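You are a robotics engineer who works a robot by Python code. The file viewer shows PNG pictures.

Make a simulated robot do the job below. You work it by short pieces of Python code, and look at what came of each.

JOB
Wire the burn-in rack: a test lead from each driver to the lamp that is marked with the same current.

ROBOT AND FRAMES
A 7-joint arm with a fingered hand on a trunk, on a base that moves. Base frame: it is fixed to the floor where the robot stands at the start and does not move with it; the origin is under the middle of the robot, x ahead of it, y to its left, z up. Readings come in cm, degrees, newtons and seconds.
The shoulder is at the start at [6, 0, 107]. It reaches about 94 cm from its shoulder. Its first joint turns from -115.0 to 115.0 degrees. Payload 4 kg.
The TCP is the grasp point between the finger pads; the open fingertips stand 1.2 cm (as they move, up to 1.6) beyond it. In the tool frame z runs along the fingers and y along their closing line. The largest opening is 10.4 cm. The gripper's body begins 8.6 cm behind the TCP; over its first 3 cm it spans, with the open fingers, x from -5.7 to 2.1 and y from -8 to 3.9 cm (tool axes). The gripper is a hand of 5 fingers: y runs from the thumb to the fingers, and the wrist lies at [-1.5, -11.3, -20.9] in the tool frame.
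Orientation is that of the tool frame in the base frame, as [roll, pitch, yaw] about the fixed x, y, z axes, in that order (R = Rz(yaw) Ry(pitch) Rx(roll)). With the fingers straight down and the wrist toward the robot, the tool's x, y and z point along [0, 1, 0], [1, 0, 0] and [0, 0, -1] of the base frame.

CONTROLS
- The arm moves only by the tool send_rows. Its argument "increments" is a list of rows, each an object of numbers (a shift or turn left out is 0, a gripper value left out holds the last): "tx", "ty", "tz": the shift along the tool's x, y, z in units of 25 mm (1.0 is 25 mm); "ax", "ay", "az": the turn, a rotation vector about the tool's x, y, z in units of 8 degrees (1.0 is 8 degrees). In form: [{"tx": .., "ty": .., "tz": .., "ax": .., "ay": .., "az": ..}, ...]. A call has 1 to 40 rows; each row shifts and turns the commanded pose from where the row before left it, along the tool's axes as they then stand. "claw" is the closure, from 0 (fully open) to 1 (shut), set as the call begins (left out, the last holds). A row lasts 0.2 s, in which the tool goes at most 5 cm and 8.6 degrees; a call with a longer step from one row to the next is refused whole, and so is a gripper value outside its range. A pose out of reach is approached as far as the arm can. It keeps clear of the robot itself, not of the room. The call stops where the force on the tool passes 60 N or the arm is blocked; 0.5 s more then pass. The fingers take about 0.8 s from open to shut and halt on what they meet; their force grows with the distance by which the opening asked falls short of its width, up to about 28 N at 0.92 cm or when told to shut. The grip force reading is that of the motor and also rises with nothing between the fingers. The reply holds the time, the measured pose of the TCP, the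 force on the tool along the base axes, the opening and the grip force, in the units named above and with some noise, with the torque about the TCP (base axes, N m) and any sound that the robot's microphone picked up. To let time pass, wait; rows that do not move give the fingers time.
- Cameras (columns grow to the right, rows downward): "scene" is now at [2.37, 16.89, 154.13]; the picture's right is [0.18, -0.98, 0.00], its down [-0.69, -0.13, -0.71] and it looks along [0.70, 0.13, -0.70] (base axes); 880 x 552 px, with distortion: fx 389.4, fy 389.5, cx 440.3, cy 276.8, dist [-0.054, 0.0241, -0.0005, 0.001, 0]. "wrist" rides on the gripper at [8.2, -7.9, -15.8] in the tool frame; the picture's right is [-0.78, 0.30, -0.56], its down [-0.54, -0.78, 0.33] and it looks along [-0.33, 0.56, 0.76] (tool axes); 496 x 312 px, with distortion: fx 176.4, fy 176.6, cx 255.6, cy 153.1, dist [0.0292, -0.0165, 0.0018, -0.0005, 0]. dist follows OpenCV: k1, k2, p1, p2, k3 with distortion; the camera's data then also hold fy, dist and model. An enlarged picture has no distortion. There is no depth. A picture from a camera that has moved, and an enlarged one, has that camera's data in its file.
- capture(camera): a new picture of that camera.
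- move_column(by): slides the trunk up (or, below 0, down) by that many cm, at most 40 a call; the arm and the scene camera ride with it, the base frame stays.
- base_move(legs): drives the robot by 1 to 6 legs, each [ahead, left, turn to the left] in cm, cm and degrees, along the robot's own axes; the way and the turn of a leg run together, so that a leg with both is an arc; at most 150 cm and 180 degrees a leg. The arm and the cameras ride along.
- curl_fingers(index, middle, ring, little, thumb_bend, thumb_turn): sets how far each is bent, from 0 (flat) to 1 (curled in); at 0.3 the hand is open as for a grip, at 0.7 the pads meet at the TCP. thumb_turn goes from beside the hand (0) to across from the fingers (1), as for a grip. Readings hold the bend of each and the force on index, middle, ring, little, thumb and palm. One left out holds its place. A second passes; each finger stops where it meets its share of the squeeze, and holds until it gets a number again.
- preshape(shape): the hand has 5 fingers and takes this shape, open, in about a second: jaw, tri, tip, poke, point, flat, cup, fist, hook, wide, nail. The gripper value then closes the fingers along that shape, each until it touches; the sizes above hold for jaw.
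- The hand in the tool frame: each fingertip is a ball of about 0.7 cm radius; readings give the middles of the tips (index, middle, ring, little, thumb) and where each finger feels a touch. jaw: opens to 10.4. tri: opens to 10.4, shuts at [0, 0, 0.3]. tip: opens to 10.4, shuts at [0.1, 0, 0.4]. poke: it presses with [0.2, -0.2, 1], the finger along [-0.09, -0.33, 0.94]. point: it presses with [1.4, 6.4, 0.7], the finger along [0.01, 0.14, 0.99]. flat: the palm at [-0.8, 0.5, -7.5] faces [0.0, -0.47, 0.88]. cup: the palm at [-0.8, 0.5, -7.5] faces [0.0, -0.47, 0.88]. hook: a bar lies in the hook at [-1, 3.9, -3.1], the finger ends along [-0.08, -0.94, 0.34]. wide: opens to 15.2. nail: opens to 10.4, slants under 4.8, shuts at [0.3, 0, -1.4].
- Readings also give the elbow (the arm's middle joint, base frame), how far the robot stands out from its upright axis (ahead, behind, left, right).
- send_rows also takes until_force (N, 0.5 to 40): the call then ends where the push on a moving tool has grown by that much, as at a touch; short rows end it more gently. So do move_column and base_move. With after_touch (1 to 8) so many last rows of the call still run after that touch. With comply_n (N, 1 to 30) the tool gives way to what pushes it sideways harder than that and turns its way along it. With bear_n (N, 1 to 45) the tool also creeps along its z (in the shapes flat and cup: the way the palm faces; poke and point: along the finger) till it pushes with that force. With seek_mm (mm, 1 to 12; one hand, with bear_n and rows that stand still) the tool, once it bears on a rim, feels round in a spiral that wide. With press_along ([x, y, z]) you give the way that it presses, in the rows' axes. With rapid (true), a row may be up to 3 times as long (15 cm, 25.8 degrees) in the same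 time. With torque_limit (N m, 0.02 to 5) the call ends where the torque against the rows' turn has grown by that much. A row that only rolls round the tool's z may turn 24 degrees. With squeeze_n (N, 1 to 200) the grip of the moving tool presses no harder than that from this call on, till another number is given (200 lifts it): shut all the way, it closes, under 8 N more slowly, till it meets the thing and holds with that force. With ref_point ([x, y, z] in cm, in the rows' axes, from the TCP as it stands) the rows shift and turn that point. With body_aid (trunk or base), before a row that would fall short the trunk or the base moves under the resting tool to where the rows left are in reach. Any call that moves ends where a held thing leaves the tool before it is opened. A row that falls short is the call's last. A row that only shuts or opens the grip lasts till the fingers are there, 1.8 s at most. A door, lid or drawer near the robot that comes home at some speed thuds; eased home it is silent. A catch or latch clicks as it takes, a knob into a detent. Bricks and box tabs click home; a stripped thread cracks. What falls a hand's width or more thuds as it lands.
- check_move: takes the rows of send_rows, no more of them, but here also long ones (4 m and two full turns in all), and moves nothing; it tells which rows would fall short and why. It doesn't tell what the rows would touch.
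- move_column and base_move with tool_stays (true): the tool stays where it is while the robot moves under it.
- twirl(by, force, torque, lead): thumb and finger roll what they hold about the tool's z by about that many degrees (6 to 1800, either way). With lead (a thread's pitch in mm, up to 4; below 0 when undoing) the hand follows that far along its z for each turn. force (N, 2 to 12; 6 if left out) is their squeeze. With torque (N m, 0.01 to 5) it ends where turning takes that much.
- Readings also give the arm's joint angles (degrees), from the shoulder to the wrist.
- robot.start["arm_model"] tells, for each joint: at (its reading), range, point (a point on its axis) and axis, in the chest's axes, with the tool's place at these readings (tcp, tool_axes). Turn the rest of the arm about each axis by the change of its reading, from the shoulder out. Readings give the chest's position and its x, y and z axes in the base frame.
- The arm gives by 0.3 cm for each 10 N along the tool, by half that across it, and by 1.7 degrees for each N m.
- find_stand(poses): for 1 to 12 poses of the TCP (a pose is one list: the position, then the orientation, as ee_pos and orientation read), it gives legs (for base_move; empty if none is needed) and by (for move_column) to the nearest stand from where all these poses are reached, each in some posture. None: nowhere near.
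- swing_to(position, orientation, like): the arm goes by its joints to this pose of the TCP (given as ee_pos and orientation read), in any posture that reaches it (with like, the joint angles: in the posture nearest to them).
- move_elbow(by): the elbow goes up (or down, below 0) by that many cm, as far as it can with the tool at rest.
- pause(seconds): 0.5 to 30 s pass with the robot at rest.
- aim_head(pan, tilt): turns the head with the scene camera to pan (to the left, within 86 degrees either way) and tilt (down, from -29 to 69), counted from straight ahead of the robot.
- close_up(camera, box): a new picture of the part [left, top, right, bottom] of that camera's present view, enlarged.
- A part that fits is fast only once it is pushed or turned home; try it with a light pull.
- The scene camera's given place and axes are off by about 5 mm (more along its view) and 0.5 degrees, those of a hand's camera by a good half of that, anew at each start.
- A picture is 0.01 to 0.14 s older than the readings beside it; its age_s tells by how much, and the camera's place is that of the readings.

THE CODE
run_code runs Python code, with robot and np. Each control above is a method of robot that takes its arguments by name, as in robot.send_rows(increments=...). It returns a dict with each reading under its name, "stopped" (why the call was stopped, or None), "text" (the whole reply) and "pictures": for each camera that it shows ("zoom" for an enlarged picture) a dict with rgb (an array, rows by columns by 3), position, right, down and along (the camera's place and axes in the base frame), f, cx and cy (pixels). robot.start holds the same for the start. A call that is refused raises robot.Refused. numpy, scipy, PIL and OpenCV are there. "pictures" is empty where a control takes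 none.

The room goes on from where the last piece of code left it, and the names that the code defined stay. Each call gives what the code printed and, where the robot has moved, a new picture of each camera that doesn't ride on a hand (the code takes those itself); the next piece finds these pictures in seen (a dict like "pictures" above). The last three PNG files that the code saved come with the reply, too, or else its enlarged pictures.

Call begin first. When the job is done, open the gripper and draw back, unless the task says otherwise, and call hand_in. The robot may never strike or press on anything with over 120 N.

Request:
begin()

```text
The code runs in /workdir/runs/start0.
t: 0.0
ee_pos: [47.65, -5.93, 121.66]
orientation: [179.9, 0.1, 90.0]
ft_force: [-0.1, -0.4, -1.0]
wrist_torque: [0.02, 0.01, -0.04]
finger_gap: 10.37
grasp_force: 0.0
shape: jaw
bend: [0.3, 0.3, 0.3, 0.3, 0.3, 0.97]
finger forces: [0.0, 0.1, 0.1, 0.0, 0.0, 0.1]
fingertips: [[0.64, 5.77, 0.31], [-1.17, 5.82, 0.4], [-2.76, 5.95, 0.02], [-4.36, 5.72, -1.95], [0.02, -5.93, 0.25]]
joint angles: [15.5, -6.3, 1.3, 94.9, 10.5, 55.7, -17.4]
elbow: [2.07, 1.01, 142.03]
trunk travel left (down, up): [-65.0, 34.0]
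robot x, y, heading: [0.06, 0.11, 0.1]
stands out: [55.2, 27.6, 27.6, 27.6]
chest position: [0.0, 0.12, 106.93]
chest axes: [[1.0, 0.0, -0.0006], [0.0, 1.0, -0.0005], [0.0006, 0.0005, 1.0]]
head pan, tilt: [10.5, 44.6]
at 0 s; pictures: scene
```

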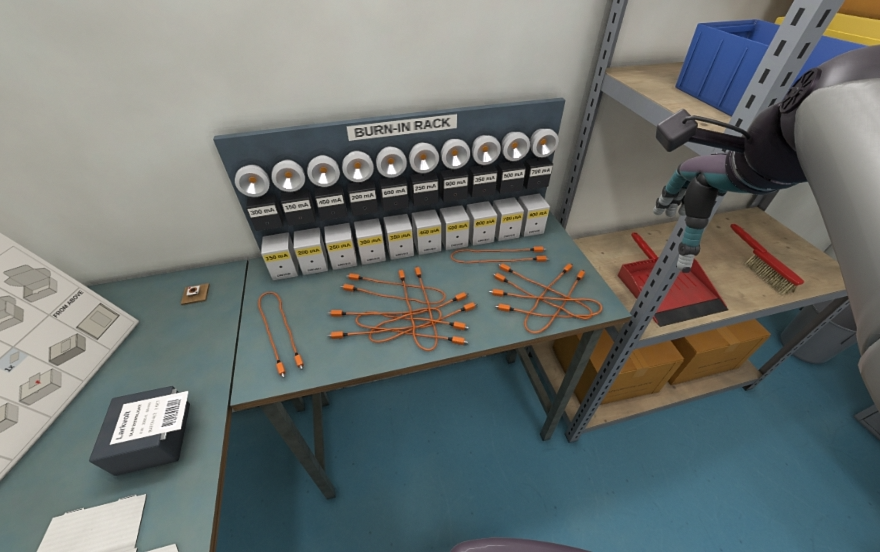

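```python
import numpy as np, cv2, time
from PIL import Image
print(robot.start.keys())
print(robot.start['arm_model'])
def save(p,name):
    Image.fromarray(np.asarray(p['rgb']).astype(np.uint8)).save(name)
for i,b in enumerate([[220,120,410,300],[390,100,580,280],[240,230,620,400]]):
    r=robot.close_up(camera='scene',box=b)
    p=r['pictures']['zoom']; print({k:v for k,v in p.items() if k!='rgb'},p['rgb'].shape)
    save(p,f'z{i}.png')
```

```text
dict_keys(['stopped', 'text', 't', 'ee_pos', 'orientation', 'ft_force', 'wrist_torque', 'finger_gap', 'grasp_force', 'shape', 'bend', 'finger forces', 'fingertips', 'joint angles', 'elbow', 'trunk travel left (down, up)', 'robot x, y, heading', 'stands out', 'chest position', 'chest axes', 'head pan, tilt', 'pictures', 'arm_model'])
{'at': [15.55, -6.31, 1.3, 94.85, 10.51, 55.73, -17.35], 'range': [[-112.0, 112.0], [-18.0, 155.0], [-147.0, 147.0], [2.0, 152.0], [-164.0, 164.0], [-115.0, 115.0], [-172.0, 172.0]], 'point': [[5.94, -0.05, -9.99], [5.93, -0.06, 0.01], [4.81, 0.25, 10.45], [2.21, 0.96, 34.8], [13.06, -1.8, 35.09], [36.12, -7.66, 35.71], [40.34, -7.65, 30.12]], 'axis': [[0.0006, 0.0005, -1.0], [0.2681, 0.9634, 0.0007], [-0.1065, 0.0289, 0.9939], [0.2462, 0.9692, -0.0018], [0.9689, -0.2461, 0.0259], [0.2376, 0.9544, 0.1806], [0.6027, 0.0009, -0.798]], 'slides': [False, False, False, False, False, False, False], 'tcp': [47.49, -6.13, 14.8], 'tool_axes': [[-0.0004, 1.0, 0.0009], [1.0, 0.0004, 0.0011], [0.0011, 0.0009, -1.0]]}
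{'position': array([  2.37,  16.89, 154.13]), 'right': array([ 1.817e-01, -9.834e-01,  4.000e-04]), 'down': array([-0.6912, -0.128 , -0.7112]), 'along': array([ 0.6995,  0.1289, -0.703 ]), 'f': 1161.4, 'cx': 821.3, 'cy': 477.7, 'age_s': 0.036} (548, 880, 3)
{'position': array([  2.37,  16.89, 154.13]), 'right': array([ 1.817e-01, -9.834e-01,  4.000e-04]), 'down': array([-0.6912, -0.128 , -0.7112]), 'along': array([ 0.6995,  0.1289, -0.703 ]), 'f': 1169.8, 'cx': 303.6, 'cy': 538.6, 'age_s': 0.036} (548, 880, 3)
{'position': array([  2.37,  16.89, 154.13]), 'right': array([ 1.817e-01, -9.834e-01,  4.000e-04]), 'down': array([-0.6912, -0.128 , -0.7112]), 'along': array([ 0.6995,  0.1289, -0.703 ]), 'f': 886.8, 'cx': 465.0, 'cy': 185.1, 'age_s': 0.036} (548, 880, 3)
at 0 s; pictures: z0.png, z1.png, z2.png
```

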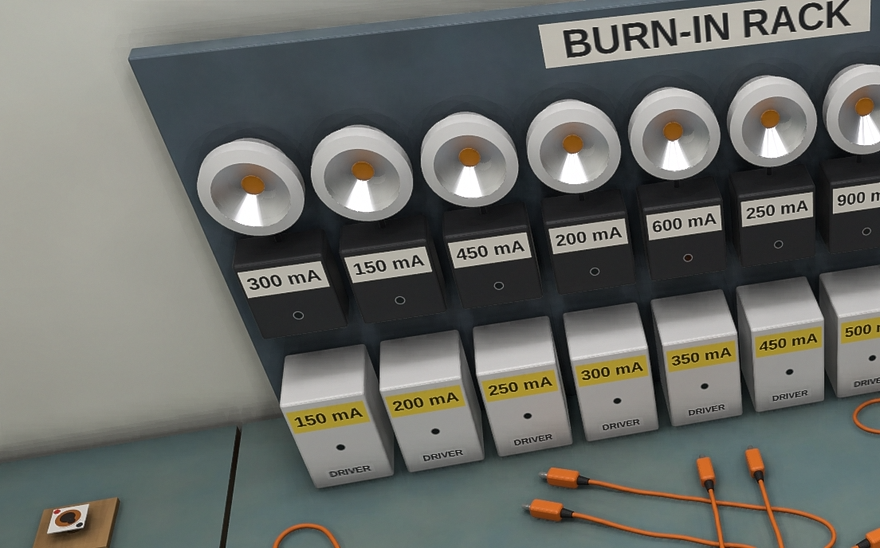

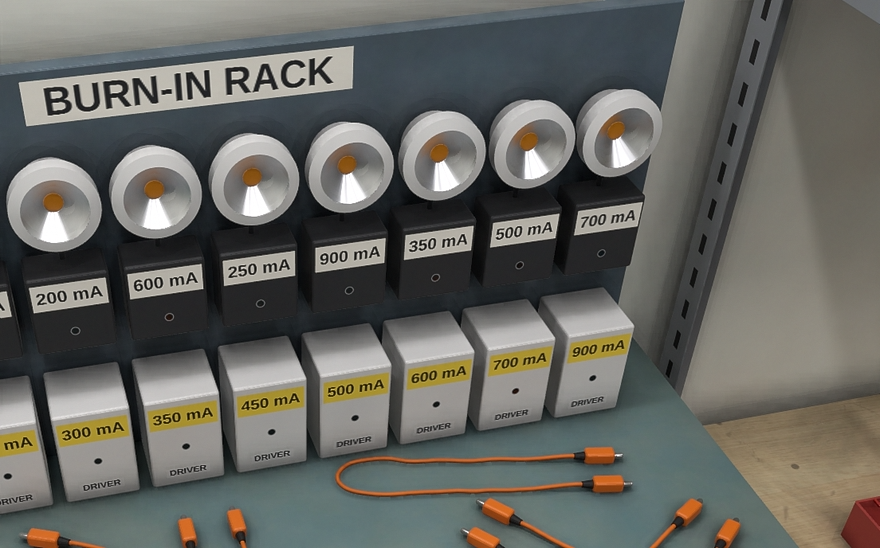

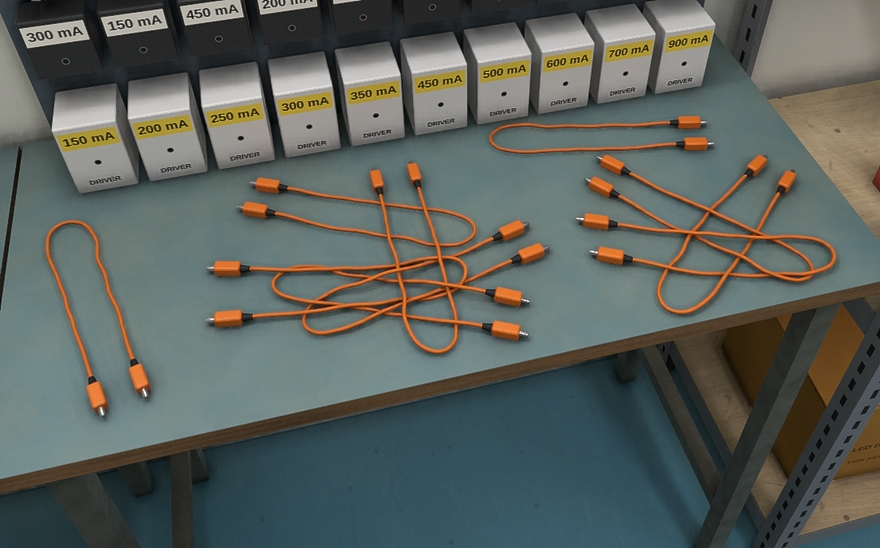

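```python
for i,b in enumerate([[250,335,330,385],[320,260,460,350],[260,190,360,290]]):
    r=robot.close_up(camera='scene',box=b)
    p=r['pictures']['zoom']; print({k:v for k,v in p.items() if k!='rgb'},p['rgb'].shape)
    save(p,f'z{i}.png')
print(robot.start['pictures']['scene'].keys())
print([x for x in dir(robot) if not x.startswith('_')])
```

```text
{'position': array([  2.37,  16.89, 154.13]), 'right': array([ 1.817e-01, -9.834e-01,  4.000e-04]), 'down': array([-0.6912, -0.128 , -0.7112]), 'along': array([ 0.6995,  0.1289, -0.703 ]), 'f': 4149.2, 'cx': 2062.6, 'cy': -624.1, 'age_s': 0.036} (548, 880, 3)
{'position': array([  2.37,  16.89, 154.13]), 'right': array([ 1.817e-01, -9.834e-01,  4.000e-04]), 'down': array([-0.6912, -0.128 , -0.7112]), 'along': array([ 0.6995,  0.1289, -0.703 ]), 'f': 2355.8, 'cx': 747.3, 'cy': 101.9, 'age_s': 0.036} (548, 880, 3)
{'position': array([  2.37,  16.89, 154.13]), 'right': array([ 1.817e-01, -9.834e-01,  4.000e-04]), 'down': array([-0.6912, -0.128 , -0.7112]), 'along': array([ 0.6995,  0.1289, -0.703 ]), 'f': 2108.4, 'cx': 1153.0, 'cy': 475.8, 'age_s': 0.036} (548, 880, 3)
dict_keys(['position', 'right', 'down', 'along', 'f', 'cx', 'cy', 'fy', 'dist', 'model', 'age_s', 'rgb'])
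['Refused', 'start']
at 0 s; pictures: z0.png, z1.png, z2.png
```

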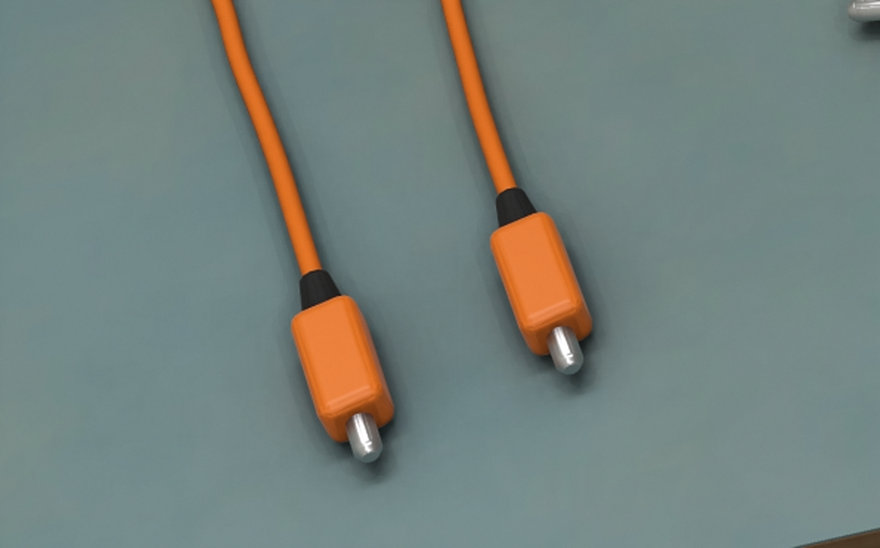

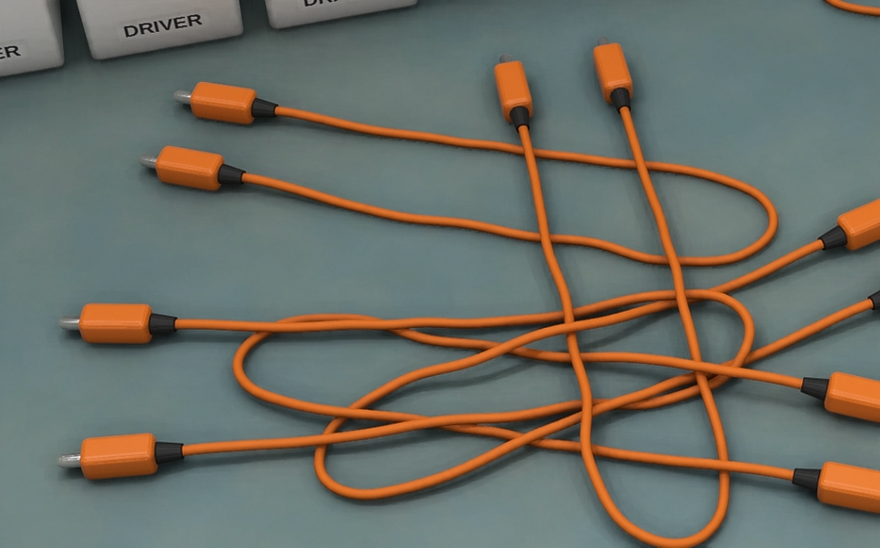

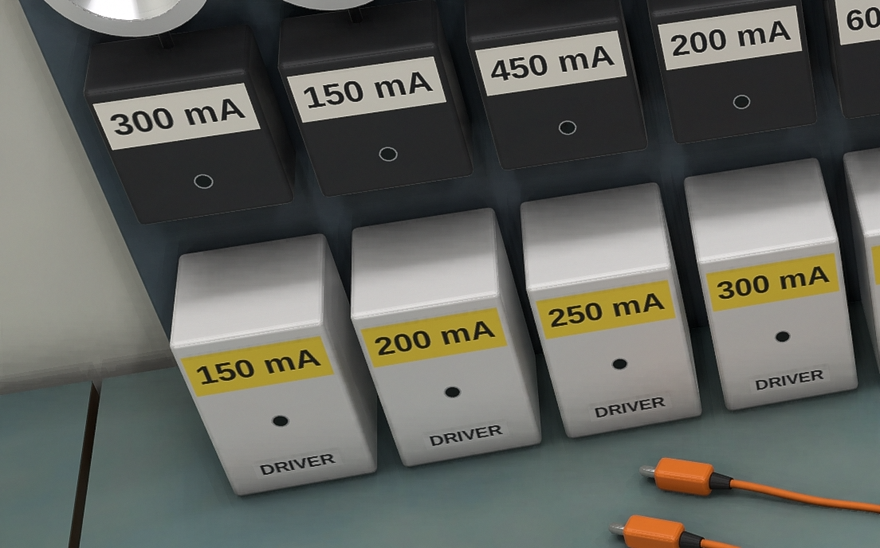

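```python
from scipy.spatial.transform import Rotation as Rot
import pickle, os
def camR(p): 
    M=np.array([p['right'],p['down'],p['along']],float).T
    u,s,vt=np.linalg.svd(M); return u@vt
def camK(p): return np.array([[p['f'],0,p['cx']],[0,p.get('fy',p['f']),p['cy']],[0,0,1]],float)
def ray(p,uv):
    uv=np.array(uv,float).reshape(-1,1,2)
    d=np.array(p['dist'],float) if 'dist' in p else np.zeros(5)
    n=cv2.undistortPointsIter(uv,camK(p),d,None,None,(3,50,1e-9)).reshape(-1,2)
    v=np.c_[n,np.ones(len(n))]@camR(p).T
    return v/np.linalg.norm(v,axis=1)[:,None]
def proj(p,X):
    X=np.array(X,float).reshape(-1,3)
    c=(X-np.array(p['position']))@camR(p)
    d=np.array(p['dist'],float) if 'dist' in p else np.zeros(5)
    uv,_=cv2.projectPoints(c,np.zeros(3),np.zeros(3),camK(p),d)
    return uv.reshape(-1,2)
def onz(p,uv,z):
    v=ray(p,uv); o=np.array(p['position'],float)
    return o+v*((z-o[2])/v[:,2])[:,None]
def tri(obs):
    A=np.zeros((3,3));b=np.zeros(3);L=[]
    for p,uv in obs:
        v=ray(p,uv)[0];o=np.array(p['position'],float);M=np.eye(3)-np.outer(v,v);A+=M;b+=M@o;L.append((M,o))
    X=np.linalg.solve(A,b)
    return X,[round(float(np.linalg.norm(M@(X-o))),2) for M,o in L]
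def zoom(box,cam='scene'):
    return robot.close_up(camera=cam,box=[int(round(x)) for x in box])['pictures']['zoom']
def cap(cam='scene'):
    return robot.capture(camera=cam)['pictures'][cam]
np.set_printoptions(precision=2,suppress=True,linewidth=160)
V0={'L':zoom([220,120,410,300]),'R':zoom([390,100,580,280]),'T':zoom([240,230,620,400]),'S':cap()}
ims=[]
for pan,tilt in [(-70,45),(70,45)]:
    r=robot.aim_head(pan=pan,tilt=tilt); p=cap(); ims.append(p['rgb'])
save({'rgb':np.hstack([cv2.resize(i,None,fx=.7,fy=.7,interpolation=cv2.INTER_AREA) for i in ims])},'a.png')
r=robot.aim_head(pan=22,tilt=44)
save(cap('wrist'),'w.png')
print(r['text'])
```

```text
t: 6.1
ee_pos: [47.63, -5.94, 121.69]
orientation: [179.9, 0.1, 90.0]
ft_force: [-0.5, 0.2, -0.4]
wrist_torque: [0.0, -0.01, 0.0]
finger_gap: 10.37
grasp_force: 0.1
shape: jaw
bend: [0.3, 0.3, 0.3, 0.3, 0.3, 0.97]
finger forces: [0.1, 0.0, 0.0, 0.0, 0.0, 0.0]
fingertips: [[0.64, 5.77, 0.31], [-1.17, 5.82, 0.4], [-2.76, 5.95, 0.02], [-4.36, 5.72, -1.95], [0.02, -5.93, 0.25]]
joint angles: [15.5, -6.3, 1.3, 94.8, 10.5, 55.8, -17.3]
elbow: [2.07, 1.01, 142.03]
trunk travel left (down, up): [-65.0, 34.0]
robot x, y, heading: [0.06, 0.11, 0.1]
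stands out: [55.2, 27.6, 27.6, 27.6]
chest position: [0.0, 0.12, 106.93]
chest axes: [[1.0, 0.0, -0.0006], [0.0, 1.0, -0.0005], [0.0006, 0.0005, 1.0]]
head pan, tilt: [22.1, 43.9]
at 6 s; pictures: scene, a.png, w.png
```

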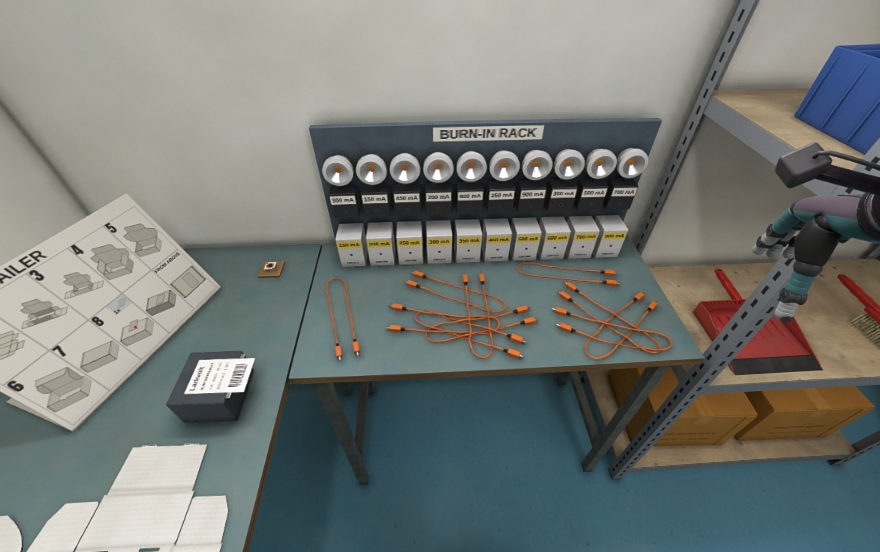

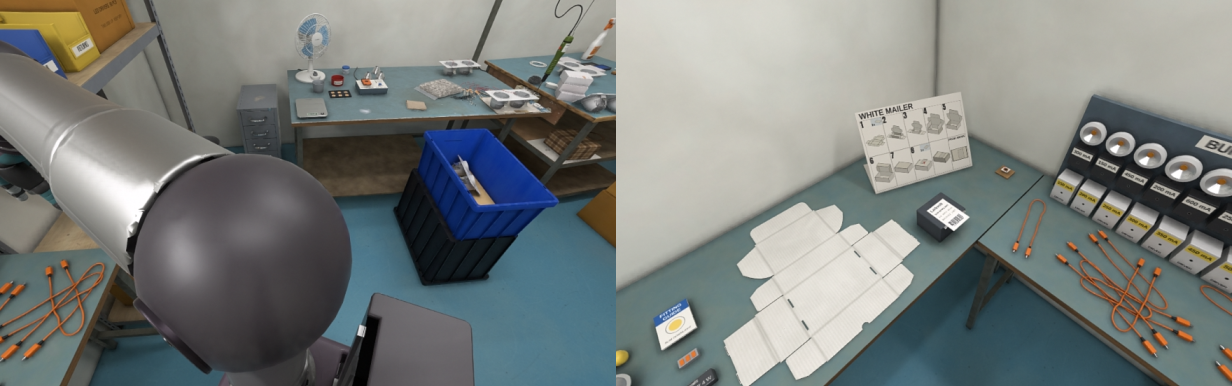

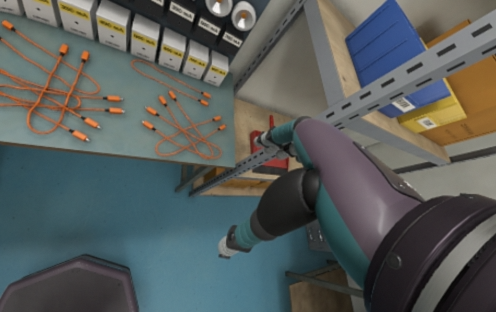

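```python
V1={'L':zoom([320,170,490,276]),'R':zoom([480,165,650,271]),'S':cap()}
r=robot.move_column(by=-30); print(r['ee_pos'],r['stopped'])
r=robot.aim_head(pan=22,tilt=28)
p=cap(); print(p['position'])
save(V1['L'],'a.png');save(V1['R'],'b.png')
```

```text
[47.68, -6.03, 91.68] None
[  2.82  18.88 126.96]
at 12 s; pictures: scene, a.png, b.png
```

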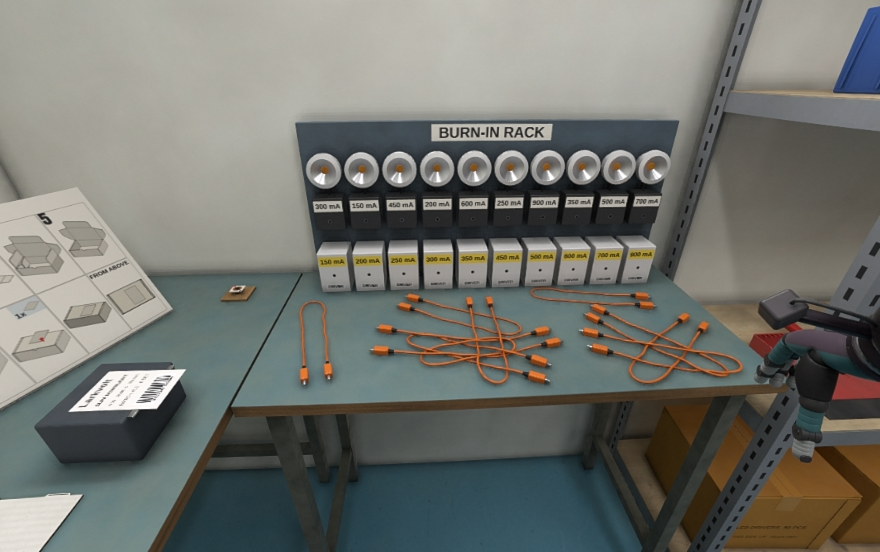

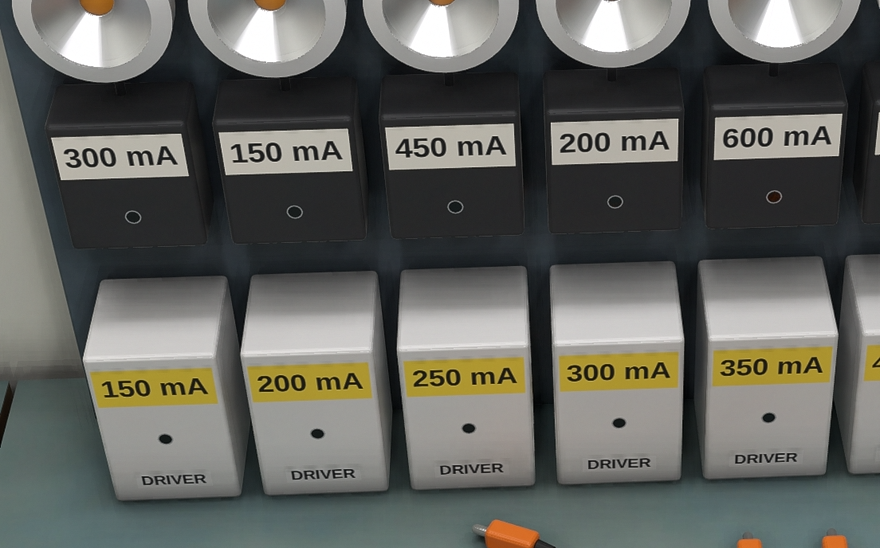

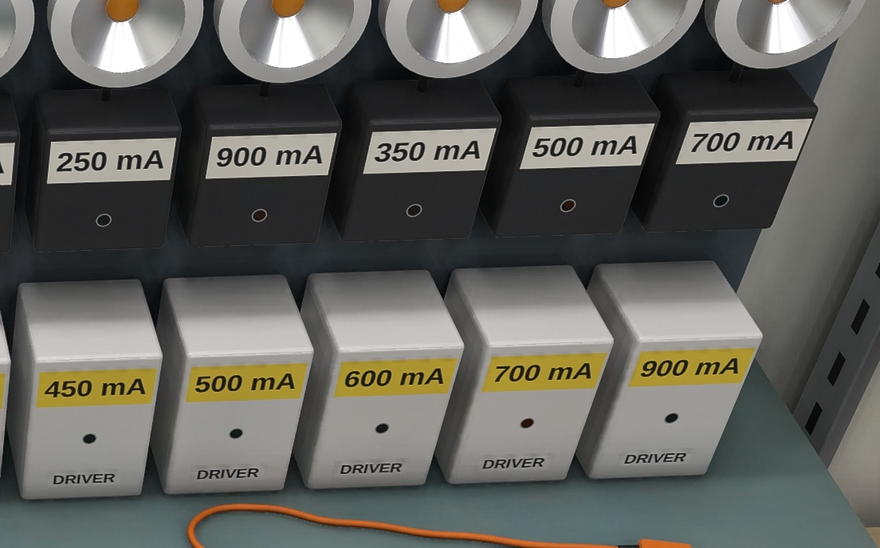

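```python
V2={'L':zoom([310,185,490,297]),'R':zoom([485,180,665,292]),'S':cap()}
save(V2['L'],'a.png');save(V2['R'],'b.png')
```

```text
at 12 s; pictures: a.png, b.png
```

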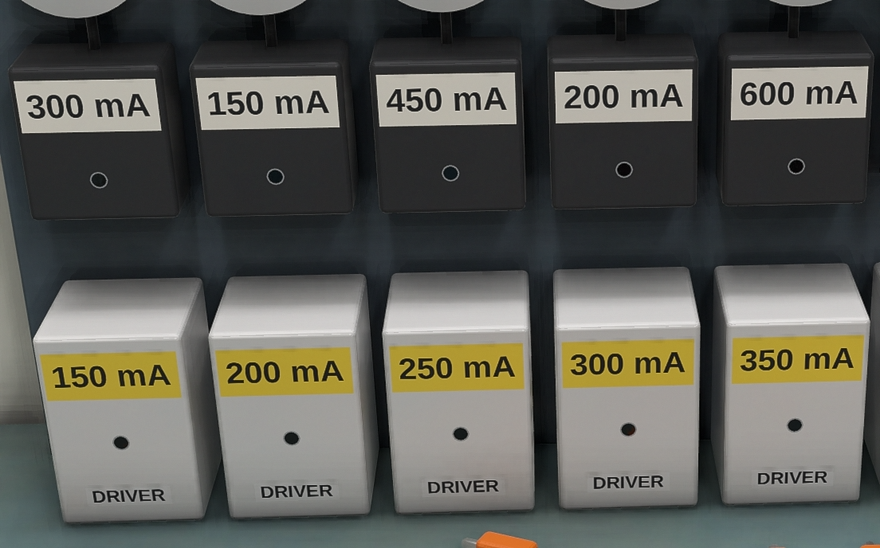

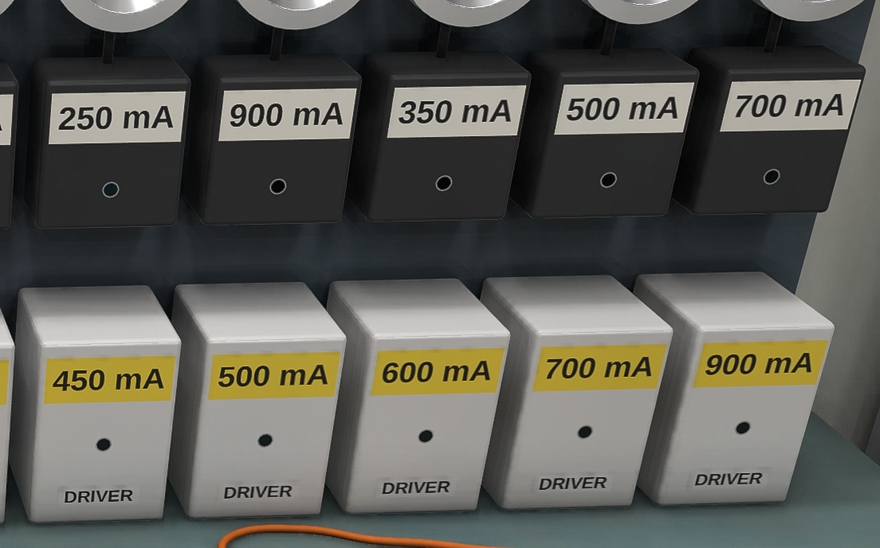

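```python
D1=[('L',165.5,439),('L',317.5,433.5),('L',468.5,428),('L',619,423),('L',768.5,417.5),('R',89.5,438.5),('R',236,433.5),('R',381.5,428),('R',526.5,423),('R',671,418)]
L1=[('L',133,217),('L',294.5,212),('L',455.5,207),('L',615,202),('L',774,197),('R',103.5,220),('R',259,215),('R',414,210.5),('R',568,205.5),('R',721,201)]
D2=[('L',121,442.5),('L',291.5,438.3),('L',460.5,434),('L',628.3,429.5),('L',794.7,425),('R',103.5,444.3),('R',265,440),('R',425.7,436),('R',585,432),('R',742.7,428)]
L2=[('L',98.7,180),('L',275,176.5),('L',450.3,173),('L',624,169.7),('L',796.3,166.3),('R',110.7,189.7),('R',277.7,186.3),('R',443.7,183.3),('R',608.3,180),('R',771.3,176.7)]
DS=[];LS=[]
for A,B,O in((D1,D2,DS),(L1,L2,LS)):
    for a,b in zip(A,B):
        X,e=tri([(V1[a[0]],a[1:]),(V2[b[0]],b[1:])]);O.append(X);print(X,e)
DS=np.array(DS);LS=np.array(LS)
print(np.diff(DS,axis=0).mean(0),np.diff(LS,axis=0).mean(0))
print('driver bottom',tri([(V1['L'],(117,499)),(V2['L'],(63,521))]),'top',tri([(V1['L'],(84,360)),(V2['L'],(34,341))]))
print('table corner',tri([(V1['S'],(289,379)),(V2['S'],(232,407))]))
print('lamp0 lower edge',tri([(V1['L'],(93,82)),(V2['L'],(77,18))]))
```

```text
[67.51 71.58 84.76] [0.07, 0.07]
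[71.03 64.35 84.69] [0.06, 0.06]
[74.55 57.08 84.64] [0.04, 0.04]
[77.94 49.73 84.68] [0.03, 0.03]
[81.41 42.41 84.68] [0.01, 0.01]
[84.88 35.08 84.69] [0.0, 0.0]
[88.26 27.74 84.74] [0.01, 0.01]
[91.77 20.42 84.71] [0.04, 0.04]
[95.18 13.08 84.74] [0.06, 0.06]
[98.61  5.74 84.75] [0.06, 0.06]
[70.13 72.83 96.9 ] [0.06, 0.06]
[73.57 65.55 96.91] [0.06, 0.06]
[77.02 58.25 96.91] [0.05, 0.05]
[80.49 50.96 96.9 ] [0.03, 0.03]
[83.94 43.65 96.91] [0.01, 0.01]
[87.47 36.36 96.89] [0.01, 0.01]
[90.91 29.04 96.91] [0.02, 0.02]
[94.32 21.7  96.92] [0.03, 0.03]
[97.77 14.37 96.93] [0.04, 0.04]
[101.12   7.05  96.98] [0.04, 0.04]
[ 3.46 -7.32 -0.  ] [ 3.44 -7.31  0.01]
driver bottom (array([66.21, 74.68, 80.45]), [0.09, 0.09]) top (array([66.27, 74.7 , 90.08]), [0.08, 0.08])
table corner (array([31.01, 65.93, 80.15]), [0.06, 0.06])
lamp0 lower edge (array([ 70.5 ,  73.46, 104.27]), [0.25, 0.25])
at 12 s; pictures: none, as the robot has not moved
```

```python
ANG=np.degrees(np.arctan2(3.45,7.315))
RW=Rot.from_euler('z',ANG,degrees=True).as_matrix()   # rack frame -> base frame
def toR(X): return np.array(X,float)@RW
def toB(X): return np.array(X,float)@RW.T
print(ANG,toR(DS),toR(LS))
r=robot.move_column(by=30)
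r=robot.base_move(legs=[[0,0,ANG-0.1],[15,0,0]]); print(r['text'])
r=robot.aim_head(pan=-12,tilt=48)
```

```text
25.25014111459097 [[ 91.59  35.95  84.76]
 [ 91.69  27.9   84.69]
 [ 91.78  19.83  84.64]
 [ 91.7   11.73  84.68]
 [ 91.73   3.63  84.68]
 [ 91.73  -4.48  84.69]
 [ 91.66 -12.56  84.74]
 [ 91.71 -20.68  84.71]
 [ 91.66 -28.77  84.74]
 [ 91.63 -36.87  84.75]] [[ 94.5   35.96  96.9 ]
 [ 94.5   27.91  96.91]
 [ 94.51  19.83  96.91]
 [ 94.54  11.76  96.9 ]
 [ 94.54   3.67  96.91]
 [ 94.62  -4.43  96.89]
 [ 94.61 -12.51  96.91]
 [ 94.56 -20.61  96.92]
 [ 94.56 -28.71  96.93]
 [ 94.47 -36.76  96.98]]
t: 18.8
ee_pos: [59.29, 21.27, 121.69]
orientation: [-180.0, 0.0, 115.3]
ft_force: [-0.5, -0.4, -0.2]
wrist_torque: [0.0, 0.04, 0.02]
finger_gap: 10.4
grasp_force: 0.0
shape: jaw
bend: [0.3, 0.3, 0.3, 0.3, 0.3, 0.97]
finger forces: [0.1, 0.0, 0.0, 0.0, 0.0, 0.0]
fingertips: [[0.64, 5.77, 0.31], [-1.17, 5.82, 0.4], [-2.76, 5.95, 0.02], [-4.36, 5.72, -1.95], [0.02, -5.93, 0.25]]
joint angles: [15.5, -6.2, 1.2, 94.4, 10.4, 56.2, -17.3]
elbow: [15.37, 8.6, 141.57]
trunk travel left (down, up): [-64.7, 34.3]
robot x, y, heading: [13.55, 6.32, 25.2]
stands out: [55.3, 27.6, 27.6, 27.6]
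chest position: [13.72, 6.62, 106.69]
chest axes: [[0.9044, 0.4267, -0.0009], [-0.4267, 0.9044, -0.0005], [0.0006, 0.0008, 1.0]]
head pan, tilt: [22.0, 28.0]
at 20 s; pictures: scene
```

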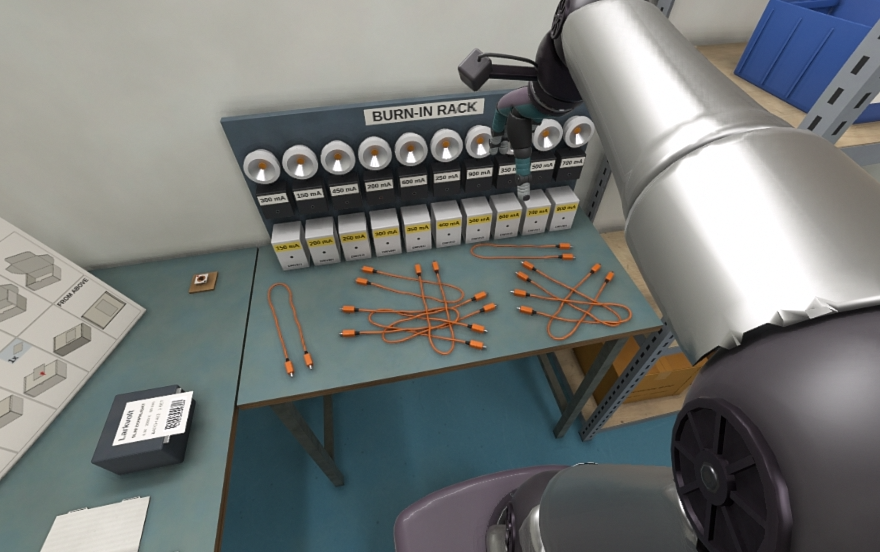

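```python
ST={'r':r}
def upd(r):
    ST['r']=r; return r
def pose(r=None):
    r=r or ST['r']
    return toR(r['ee_pos']), RW.T@Rot.from_euler('xyz',r['orientation'],degrees=True).as_matrix()
def rows_between(p0,R0,p1,R1,step=3.0,ang=7.0,nmin=1):
    rv=Rot.from_matrix(R0.T@R1).as_rotvec()
    n=int(max(nmin,np.ceil(np.linalg.norm(p1-p0)/step),np.ceil(np.degrees(np.linalg.norm(rv))/ang)))
    rows=[];R=R0.copy();dR=Rot.from_rotvec(rv/n).as_matrix();a=np.degrees(rv/n)/8
    for i in range(n):
        t=R.T@((p1-p0)/n)/2.5
        rows.append(dict(tx=float(t[0]),ty=float(t[1]),tz=float(t[2]),ax=float(a[0]),ay=float(a[1]),az=float(a[2])))
        R=R@dR
    return rows
def brief(r=None):
    r=r or ST['r']; p,R=pose(r)
    return f"p={p} F={toR(r['ft_force'])} gap={r['finger_gap']} gf={r['grasp_force']} ff={r['finger forces']} stop={r['stopped']}"+(f" SOUND={r['sound']}" if 'sound' in r else '')
def goto(p1=None,R1=None,step=3.0,ang=7.0,**kw):
    p0,R0=pose()
    p1=p0 if p1 is None else np.array(p1,float); R1=R0 if R1 is None else R1
    rows=rows_between(p0,R0,p1,R1,step,ang)
    while rows:
        r=upd(robot.send_rows(increments=rows[:40],**kw)); rows=rows[40:]
        if r['stopped']: print('STOPPED',r['stopped']); break
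    return r
def hold(n=2,**kw): return upd(robot.send_rows(increments=[{'tx':0}]*n,**kw))
def Rg(yaw,tilt=0,roll=0):
    # plug direction yaw (deg, 0 = toward rack), tool x along it, fingers tilted toward the pin
    B=np.array([[1,0,0],[0,-1,0],[0,0,-1]],float)
    return Rot.from_euler('z',yaw,degrees=True).as_matrix()@Rot.from_euler('x',roll,degrees=True).as_matrix()@B@Rot.from_euler('y',tilt,degrees=True).as_matrix()
print(Rg(0,45))
for sh in ['tip','nail','tri']:
    r=upd(robot.preshape(shape=sh)); print(sh,r['bend'],r['fingertips'])
    for c in (0.6,0.75,0.85,1.0):
        r=hold(3,claw=c); print('  ',c,r['finger_gap'],r['bend'],r['fingertips'])
r=upd(robot.preshape(shape='tip')); r=hold(3,claw=0.8)
print(r.keys())
```

```text
[[ 0.71  0.    0.71]
 [ 0.   -1.    0.  ]
 [ 0.71  0.   -0.71]]
tip [0.31, 0.92, 0.93, 0.92, 0.33, 0.97] [[0.01, 5.82, 0.17], [-0.9, -0.22, -4.57], [-2.48, -0.71, -5.37], [-3.58, -0.92, -5.48], [0.02, -5.93, 0.25]]
   0.6 4.1 [0.53, 0.93, 0.95, 0.96, 0.54, 1.0] [[-0.03, 2.83, 0.42], [-0.83, -0.35, -4.66], [-2.53, -0.66, -5.44], [-3.54, -0.76, -6.1], [-0.03, -2.88, 0.27]]
   0.75 2.49 [0.6, 0.93, 0.95, 0.96, 0.61, 1.0] [[0.01, 1.88, 0.36], [-0.83, -0.35, -4.66], [-2.53, -0.66, -5.44], [-3.64, -0.83, -6.22], [-0.08, -2.15, 0.29]]
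   0.85 1.39 [0.64, 0.93, 0.95, 0.96, 0.64, 1.0] [[0.17, 1.38, 0.36], [-0.89, -0.41, -4.83], [-2.57, -0.71, -5.58], [-3.83, -0.82, -6.17], [0.0, -1.58, 0.23]]
   1.0 0.02 [0.7, 0.97, 0.99, 0.99, 0.7, 1.0] [[0.15, 0.14, 0.36], [-0.85, -0.4, -5.33], [-2.53, -0.83, -6.09], [-3.63, -0.85, -6.62], [-0.17, -0.46, 0.2]]
nail [0.34, 0.94, 0.96, 0.97, 0.33, 1.0] [[0.06, 5.28, 0.4], [-0.81, -0.43, -4.94], [-2.54, -0.7, -5.73], [-3.66, -0.75, -6.31], [-0.04, -5.45, 0.29]]
   0.6 4.14 [0.63, 0.93, 0.95, 0.96, 0.42, 1.0] [[0.08, 2.8, -1.4], [-0.89, -0.45, -4.68], [-2.52, -0.72, -5.43], [-3.58, -0.79, -6.1], [0.07, -2.79, -1.5]]
   0.75 2.58 [0.71, 0.93, 0.95, 0.96, 0.5, 1.0] [[0.18, 2.02, -1.37], [-0.89, -0.45, -4.68], [-2.52, -0.72, -5.43], [-3.62, -0.82, -6.26], [0.23, -2.15, -1.53]]
   0.85 1.5 [0.73, 0.93, 0.95, 0.96, 0.5, 1.0] [[0.3, 1.51, -1.25], [-0.89, -0.45, -4.68], [-2.52, -0.72, -5.43], [-3.73, -0.76, -6.08], [0.24, -1.54, -1.52]]
   1.0 0.0 [0.77, 0.95, 0.97, 0.98, 0.52, 1.0] [[0.39, 0.27, -1.41], [-0.98, -0.29, -5.14], [-2.53, -0.64, -5.83], [-3.61, -0.81, -6.55], [0.27, -0.57, -1.47]]
tri [0.34, 0.34, 0.97, 0.98, 0.35, 0.99] [[0.8, 5.4, 0.3], [-1.11, 5.3, 0.42], [-2.59, -0.76, -5.83], [-3.61, -0.81, -6.55], [0.02, -5.51, 0.25]]
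   0.6 3.99 [0.54, 0.54, 0.95, 0.96, 0.54, 1.0] [[0.87, 2.82, 0.37], [-0.93, 2.76, 0.43], [-2.51, -0.69, -5.49], [-3.71, -0.81, -6.22], [0.01, -2.93, 0.37]]
   0.75 2.56 [0.6, 0.6, 0.95, 0.96, 0.61, 1.0] [[0.9, 2.01, 0.45], [-0.96, 2.01, 0.43], [-2.51, -0.69, -5.49], [-3.66, -0.81, -6.06], [0.01, -2.1, 0.29]]
   0.85 1.45 [0.65, 0.65, 0.95, 0.96, 0.65, 1.0] [[0.76, 1.28, 0.41], [-0.89, 1.38, 0.35], [-2.51, -0.69, -5.49], [-3.6, -0.71, -6.17], [0.0, -1.49, 0.21]]
   1.0 0.0 [0.7, 0.72, 0.99, 1.0, 0.7, 1.0] [[0.71, 0.54, 0.39], [-1.01, 0.34, 0.25], [-2.47, -0.71, -6.14], [-3.6, -0.76, -6.71], [-0.07, 0.11, -0.03]]
dict_keys(['stopped', 'text', 't', 'ee_pos', 'orientation', 'ft_force', 'mean force', 'wrist_torque', 'finger_gap', 'grasp_force', 'shape', 'bend', 'finger forces', 'fingertips', 'joint angles', 'elbow', "joints allow a turn about the tool's z of", 'trunk travel left (down, up)', 'robot x, y, heading', 'stands out', 'chest position', 'chest axes', 'head pan, tilt', 'pictures'])
at 45 s; pictures: scene
```

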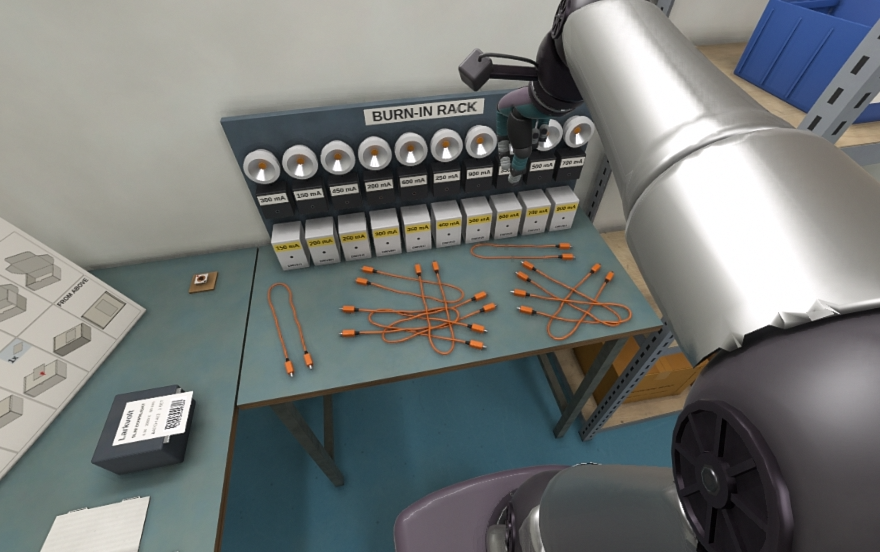

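```python
AM=robot.start['arm_model']
Q0=np.array(AM['at']);PT=np.array(AM['point']);AX=np.array(AM['axis']);AX=AX/np.linalg.norm(AX,axis=1)[:,None]
RNG=np.array(AM['range']);TCP0=np.array(AM['tcp']);TA0=np.array(AM['tool_axes']).T
def rodr(a,t):
    K=np.array([[0,-a[2],a[1]],[a[2],0,-a[0]],[-a[1],a[0],0]]); return np.eye(3)+np.sin(t)*K+(1-np.cos(t))*K@K
def fk(q):
    R=np.eye(3);t=np.zeros(3);pts=[];axs=[]
    for i in range(7):
        pts.append(R@PT[i]+t);axs.append(R@AX[i])
        Ri=rodr(AX[i],np.radians(q[i]-Q0[i]))
        t=t+R@(PT[i]-Ri@PT[i]);R=R@Ri
    return R@TCP0+t,R@TA0,np.array(pts),np.array(axs)
def chest(r=None):
    r=r or ST['r']; return toR(r['chest position']),RW.T@np.array(r['chest axes']).T
def fkR(q,ch=None):
    c,C=ch or chest(); p,R,pts,axs=fk(q); return c+C@p,C@R,c+pts@C.T
def ik(p,R,q,ch=None,it=60):
    c,C=ch or chest(); pc=C.T@(p-c);Rc=C.T@R;q=np.array(q,float)
    for k in range(it):
        pp,RR,pts,axs=fk(q)
        e=np.r_[(pc-pp)/30,Rot.from_matrix(Rc@RR.T).as_rotvec()]
        if np.linalg.norm(e)<1e-4: break
        J=np.vstack([np.cross(axs,pp-pts).T/30,axs.T])
        dq=J.T@np.linalg.solve(J@J.T+1e-3*np.eye(6),e)
        m=np.abs(dq).max()
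        if m>0.3:dq*=0.3/m
        q=np.clip(q+np.degrees(dq),RNG[:,0]+1,RNG[:,1]-1)
    return q,np.linalg.norm(e)
print(fkR(ST['r']['joint angles'])[0],pose()[0],chest())
p0,R0=pose()
rows=rows_between(p0,R0,np.array([68,0,108.]),Rg(0,40))
print(robot.check_move(increments=rows)['text'])
r=goto([68,0,108],Rg(0,40)); print(r['text'])
r=upd(robot.aim_head(pan=-12,tilt=45))
p=cap(); uv=proj(p,toB(pose()[0]))[0]; print(uv)
save(zoom([uv[0]-110,uv[1]-100,uv[0]+110,uv[1]+38]),'a.png'); save(cap('wrist'),'w.png')
```

```text
[ 62.62  -6.05 121.7 ] [ 62.65  -6.04 121.79] (array([ 15.25,   0.14, 106.69]), array([[ 1., -0.,  0.],
       [ 0.,  1.,  0.],
       [-0., -0.,  1.]]))
every row is in reach
fingertips at the last pose, as now bent (base frame): [[62.5, 27.5, 107.7], [57.9, 27.7, 111.0], [56.2, 27.3, 110.5], [55.0, 26.8, 110.2], [60.8, 30.7, 107.7]]
t: 48.5
ee_pos: [61.58, 28.87, 108.0]
orientation: [179.9, -39.8, 25.2]
ft_force: [-0.4, 0.2, -0.9]
wrist_torque: [0.01, 0.05, -0.02]
finger_gap: 1.75
grasp_force: 0.1
shape: tip
bend: [0.62, 0.93, 0.95, 0.96, 0.63, 1.0]
finger forces: [0.0, 0.0, 0.0, 0.0, 0.0, 0.1]
fingertips: [[0.08, 1.68, 0.43], [-0.87, -0.31, -4.7], [-2.51, -0.64, -5.46], [-3.67, -0.78, -6.12], [0.04, -1.85, 0.29]]
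joint angles: [31.4, 11.8, 55.9, 114.3, -71.0, 64.2, 163.9]
elbow: [26.25, 8.15, 140.75]
joints allow a turn about the tool's z of: [140.0, -70.0]
trunk travel left (down, up): [-64.7, 34.3]
robot x, y, heading: [13.58, 6.33, 25.2]
stands out: [54.3, 27.6, 27.6, 27.6]
chest position: [13.77, 6.65, 106.7]
chest axes: [[0.9044, 0.4268, -0.0011], [-0.4268, 0.9044, -0.0006], [0.0008, 0.001, 1.0]]
head pan, tilt: [-12.0, 48.1]
[457.17 250.75]
at 50 s; pictures: scene, a.png, w.png
```

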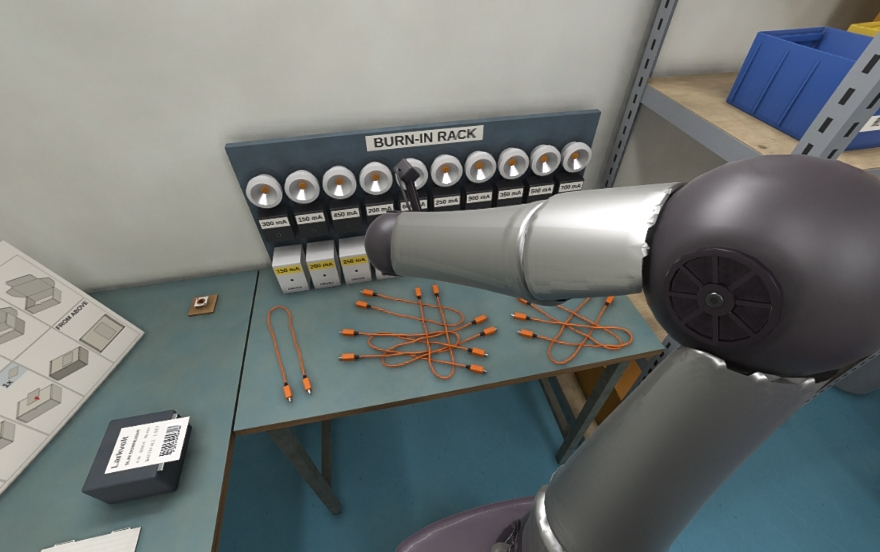

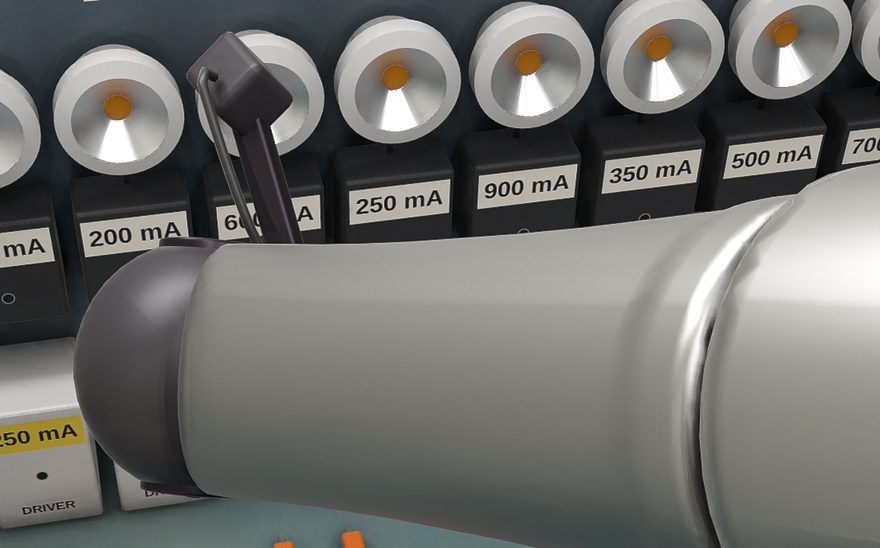

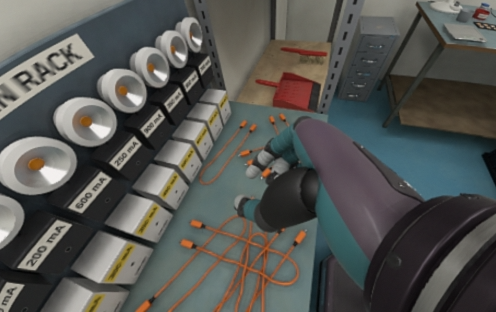

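```python
def path_ok(p1,R1):
    p0,R0=pose(); t=robot.check_move(increments=rows_between(p0,R0,np.array(p1,float),R1,5,12))['text']
    return t
print(path_ok([58,-22,118],Rg(70,0)))
r=goto([58,-22,118],Rg(70,0)); print(r['joint angles'],brief())
def zoom_at(X,w=60,cam='scene',p=None):
    p=p or cap(cam); uv=proj(p,toB(X))[0]; H,W=p['rgb'].shape[:2]; h=w*H/W
    l=min(max(uv[0]-w/2,0),W-w);t=min(max(uv[1]-h/2,0),H-h)
    return zoom([l,t,l+w,t+h],cam)
t0=time.time(); z=zoom_at(pose()[0]+[0,0,9],260); print(time.time()-t0); save(z,'a.png')
```

```text
every row is in reach
fingertips at the last pose, as now bent (base frame): [[63.4, 5.1, 117.4], [61.4, 3.9, 122.5], [61.3, 2.3, 123.3], [61.3, 1.1, 123.9], [59.9, 4.7, 117.5]]
[27.5, -4.1, -9.4, 98.6, 13.0, 50.6, -22.5] p=[ 57.98 -22.07 117.94] F=[-0.04 -0.09  1.  ] gap=1.75 gf=0.1 ff=[0.0, 0.0, 0.1, 0.0, 0.1, 0.0] stop=None
2.1392500400543213
at 52 s; pictures: scene, a.png
```

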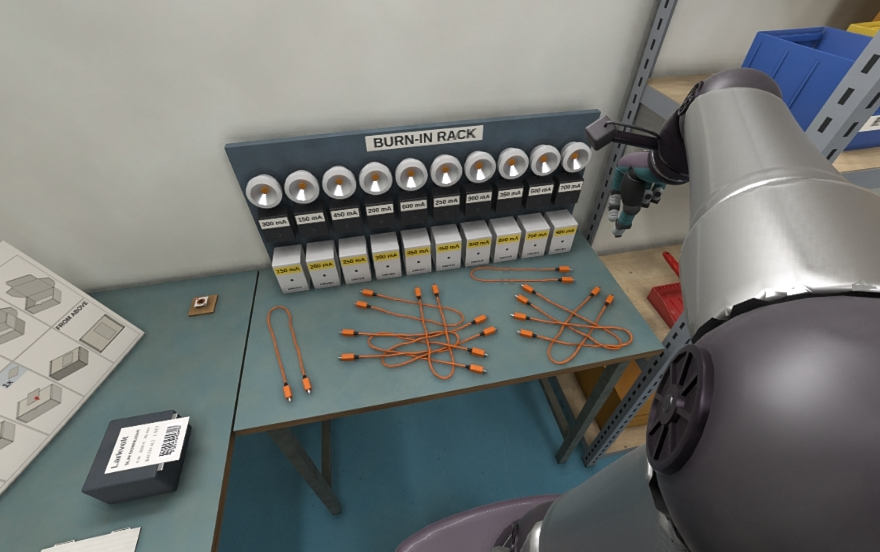

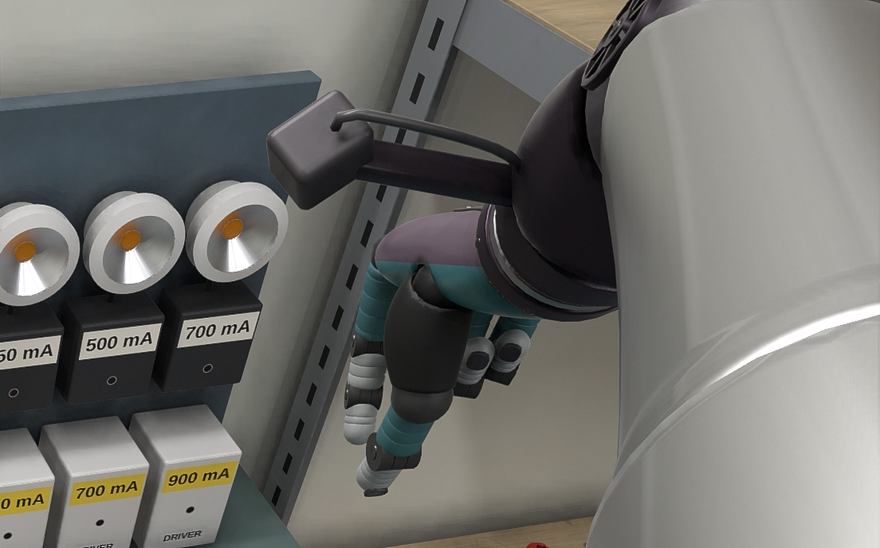

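```python
SOC=np.vstack([toR(DS),toR(LS)])
def face_patch(p,X,half=1.2,res=0.02,prj=None):
    n=int(2*half/res)+1; a=np.linspace(half,-half,n)
    Vv,Zz=np.meshgrid(X[1]+a,X[2]+a)
    P=np.c_[np.full(Vv.size,X[0]),Vv.ravel(),Zz.ravel()]
    uv=(prj or proj)(p,toB(P)).astype(np.float32).reshape(n,n,2)
    H,W=p['rgb'].shape[:2]
    if uv.min()<0 or uv[...,0].max()>W-1 or uv[...,1].max()>H-1: return None,None
    return cv2.remap(np.asarray(p['rgb']),uv[...,0],uv[...,1],cv2.INTER_LINEAR),uv
def find_socket(p,k,half=1.6,prj=None,X=None):
    res=0.02
    im,uv=face_patch(p,SOC[k] if X is None else X,half,res,prj)
    if im is None: return None
    g=im.astype(np.float32).mean(2)
    yy,xx=np.mgrid[-25:26,-25:26]; rr=np.hypot(xx,yy)*res
    if k<10: T=1/(1+np.exp(-(rr-0.31)/0.025))
    else: T=np.exp(-((rr-0.33)/0.04)**2)-0.5*(rr<0.28)
    m=cv2.matchTemplate(g,T.astype(np.float32),cv2.TM_CCOEFF_NORMED)
    _,s,_,(x,y)=cv2.minMaxLoc(m)
    if s<(0.8 if k<10 else 0.6) or x in(0,m.shape[1]-1) or y in (0,m.shape[0]-1): return None
    dx=0.5*(m[y,x-1]-m[y,x+1])/(m[y,x-1]-2*m[y,x]+m[y,x+1]);dy=0.5*(m[y-1,x]-m[y+1,x])/(m[y-1,x]-2*m[y,x]+m[y+1,x])
    q=[cv2.getRectSubPix(np.ascontiguousarray(uv[...,i]),(1,1),(x+25+dx,y+25+dy))[0,0] for i in (0,1)]
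    return np.array(q,float),s
OBS=[]
def meta(p): return {k:v for k,v in p.items() if k!='rgb'}
def collect(tag):
    p=cap(); n=0
    for c in (2,7):
        X=(SOC[c]+SOC[c+10])/2; ext=proj(p,toB(SOC[[c-2,c+2,c+8,c+12]]))
        w=max(np.ptp(ext[:,0]),np.ptp(ext[:,1])*1.6)*1.25+10
        z=zoom_at(X,w,p=p)
        for k in range(20):
            f=find_socket(z,k)
            if f: OBS.append((tag,meta(z),k,f[0])); n+=1
    return n
for col in (0,-25):
    if col: upd(robot.move_column(by=col))
    for pan,tilt in ([(-12,45),(25,45),(-40,30),(0,15),(0,65)] if col==0 else [(0,50),(25,15),(-35,25),(-5,5)]):
        upd(robot.aim_head(pan=pan,tilt=tilt)); print(col,pan,tilt,collect((1,col,pan,tilt)))
upd(robot.move_column(by=25)); upd(robot.aim_head(pan=-12,tilt=48))
save({'rgb':np.zeros((8,8,3))},'n.png')
```

```text
0 -12 45 20
0 25 45 21
0 -40 30 22
0 0 15 20
0 0 65 20
-25 0 50 20
-25 25 15 25
-25 -35 25 20
-25 -5 5 20
at 74 s; pictures: scene, n.png
```

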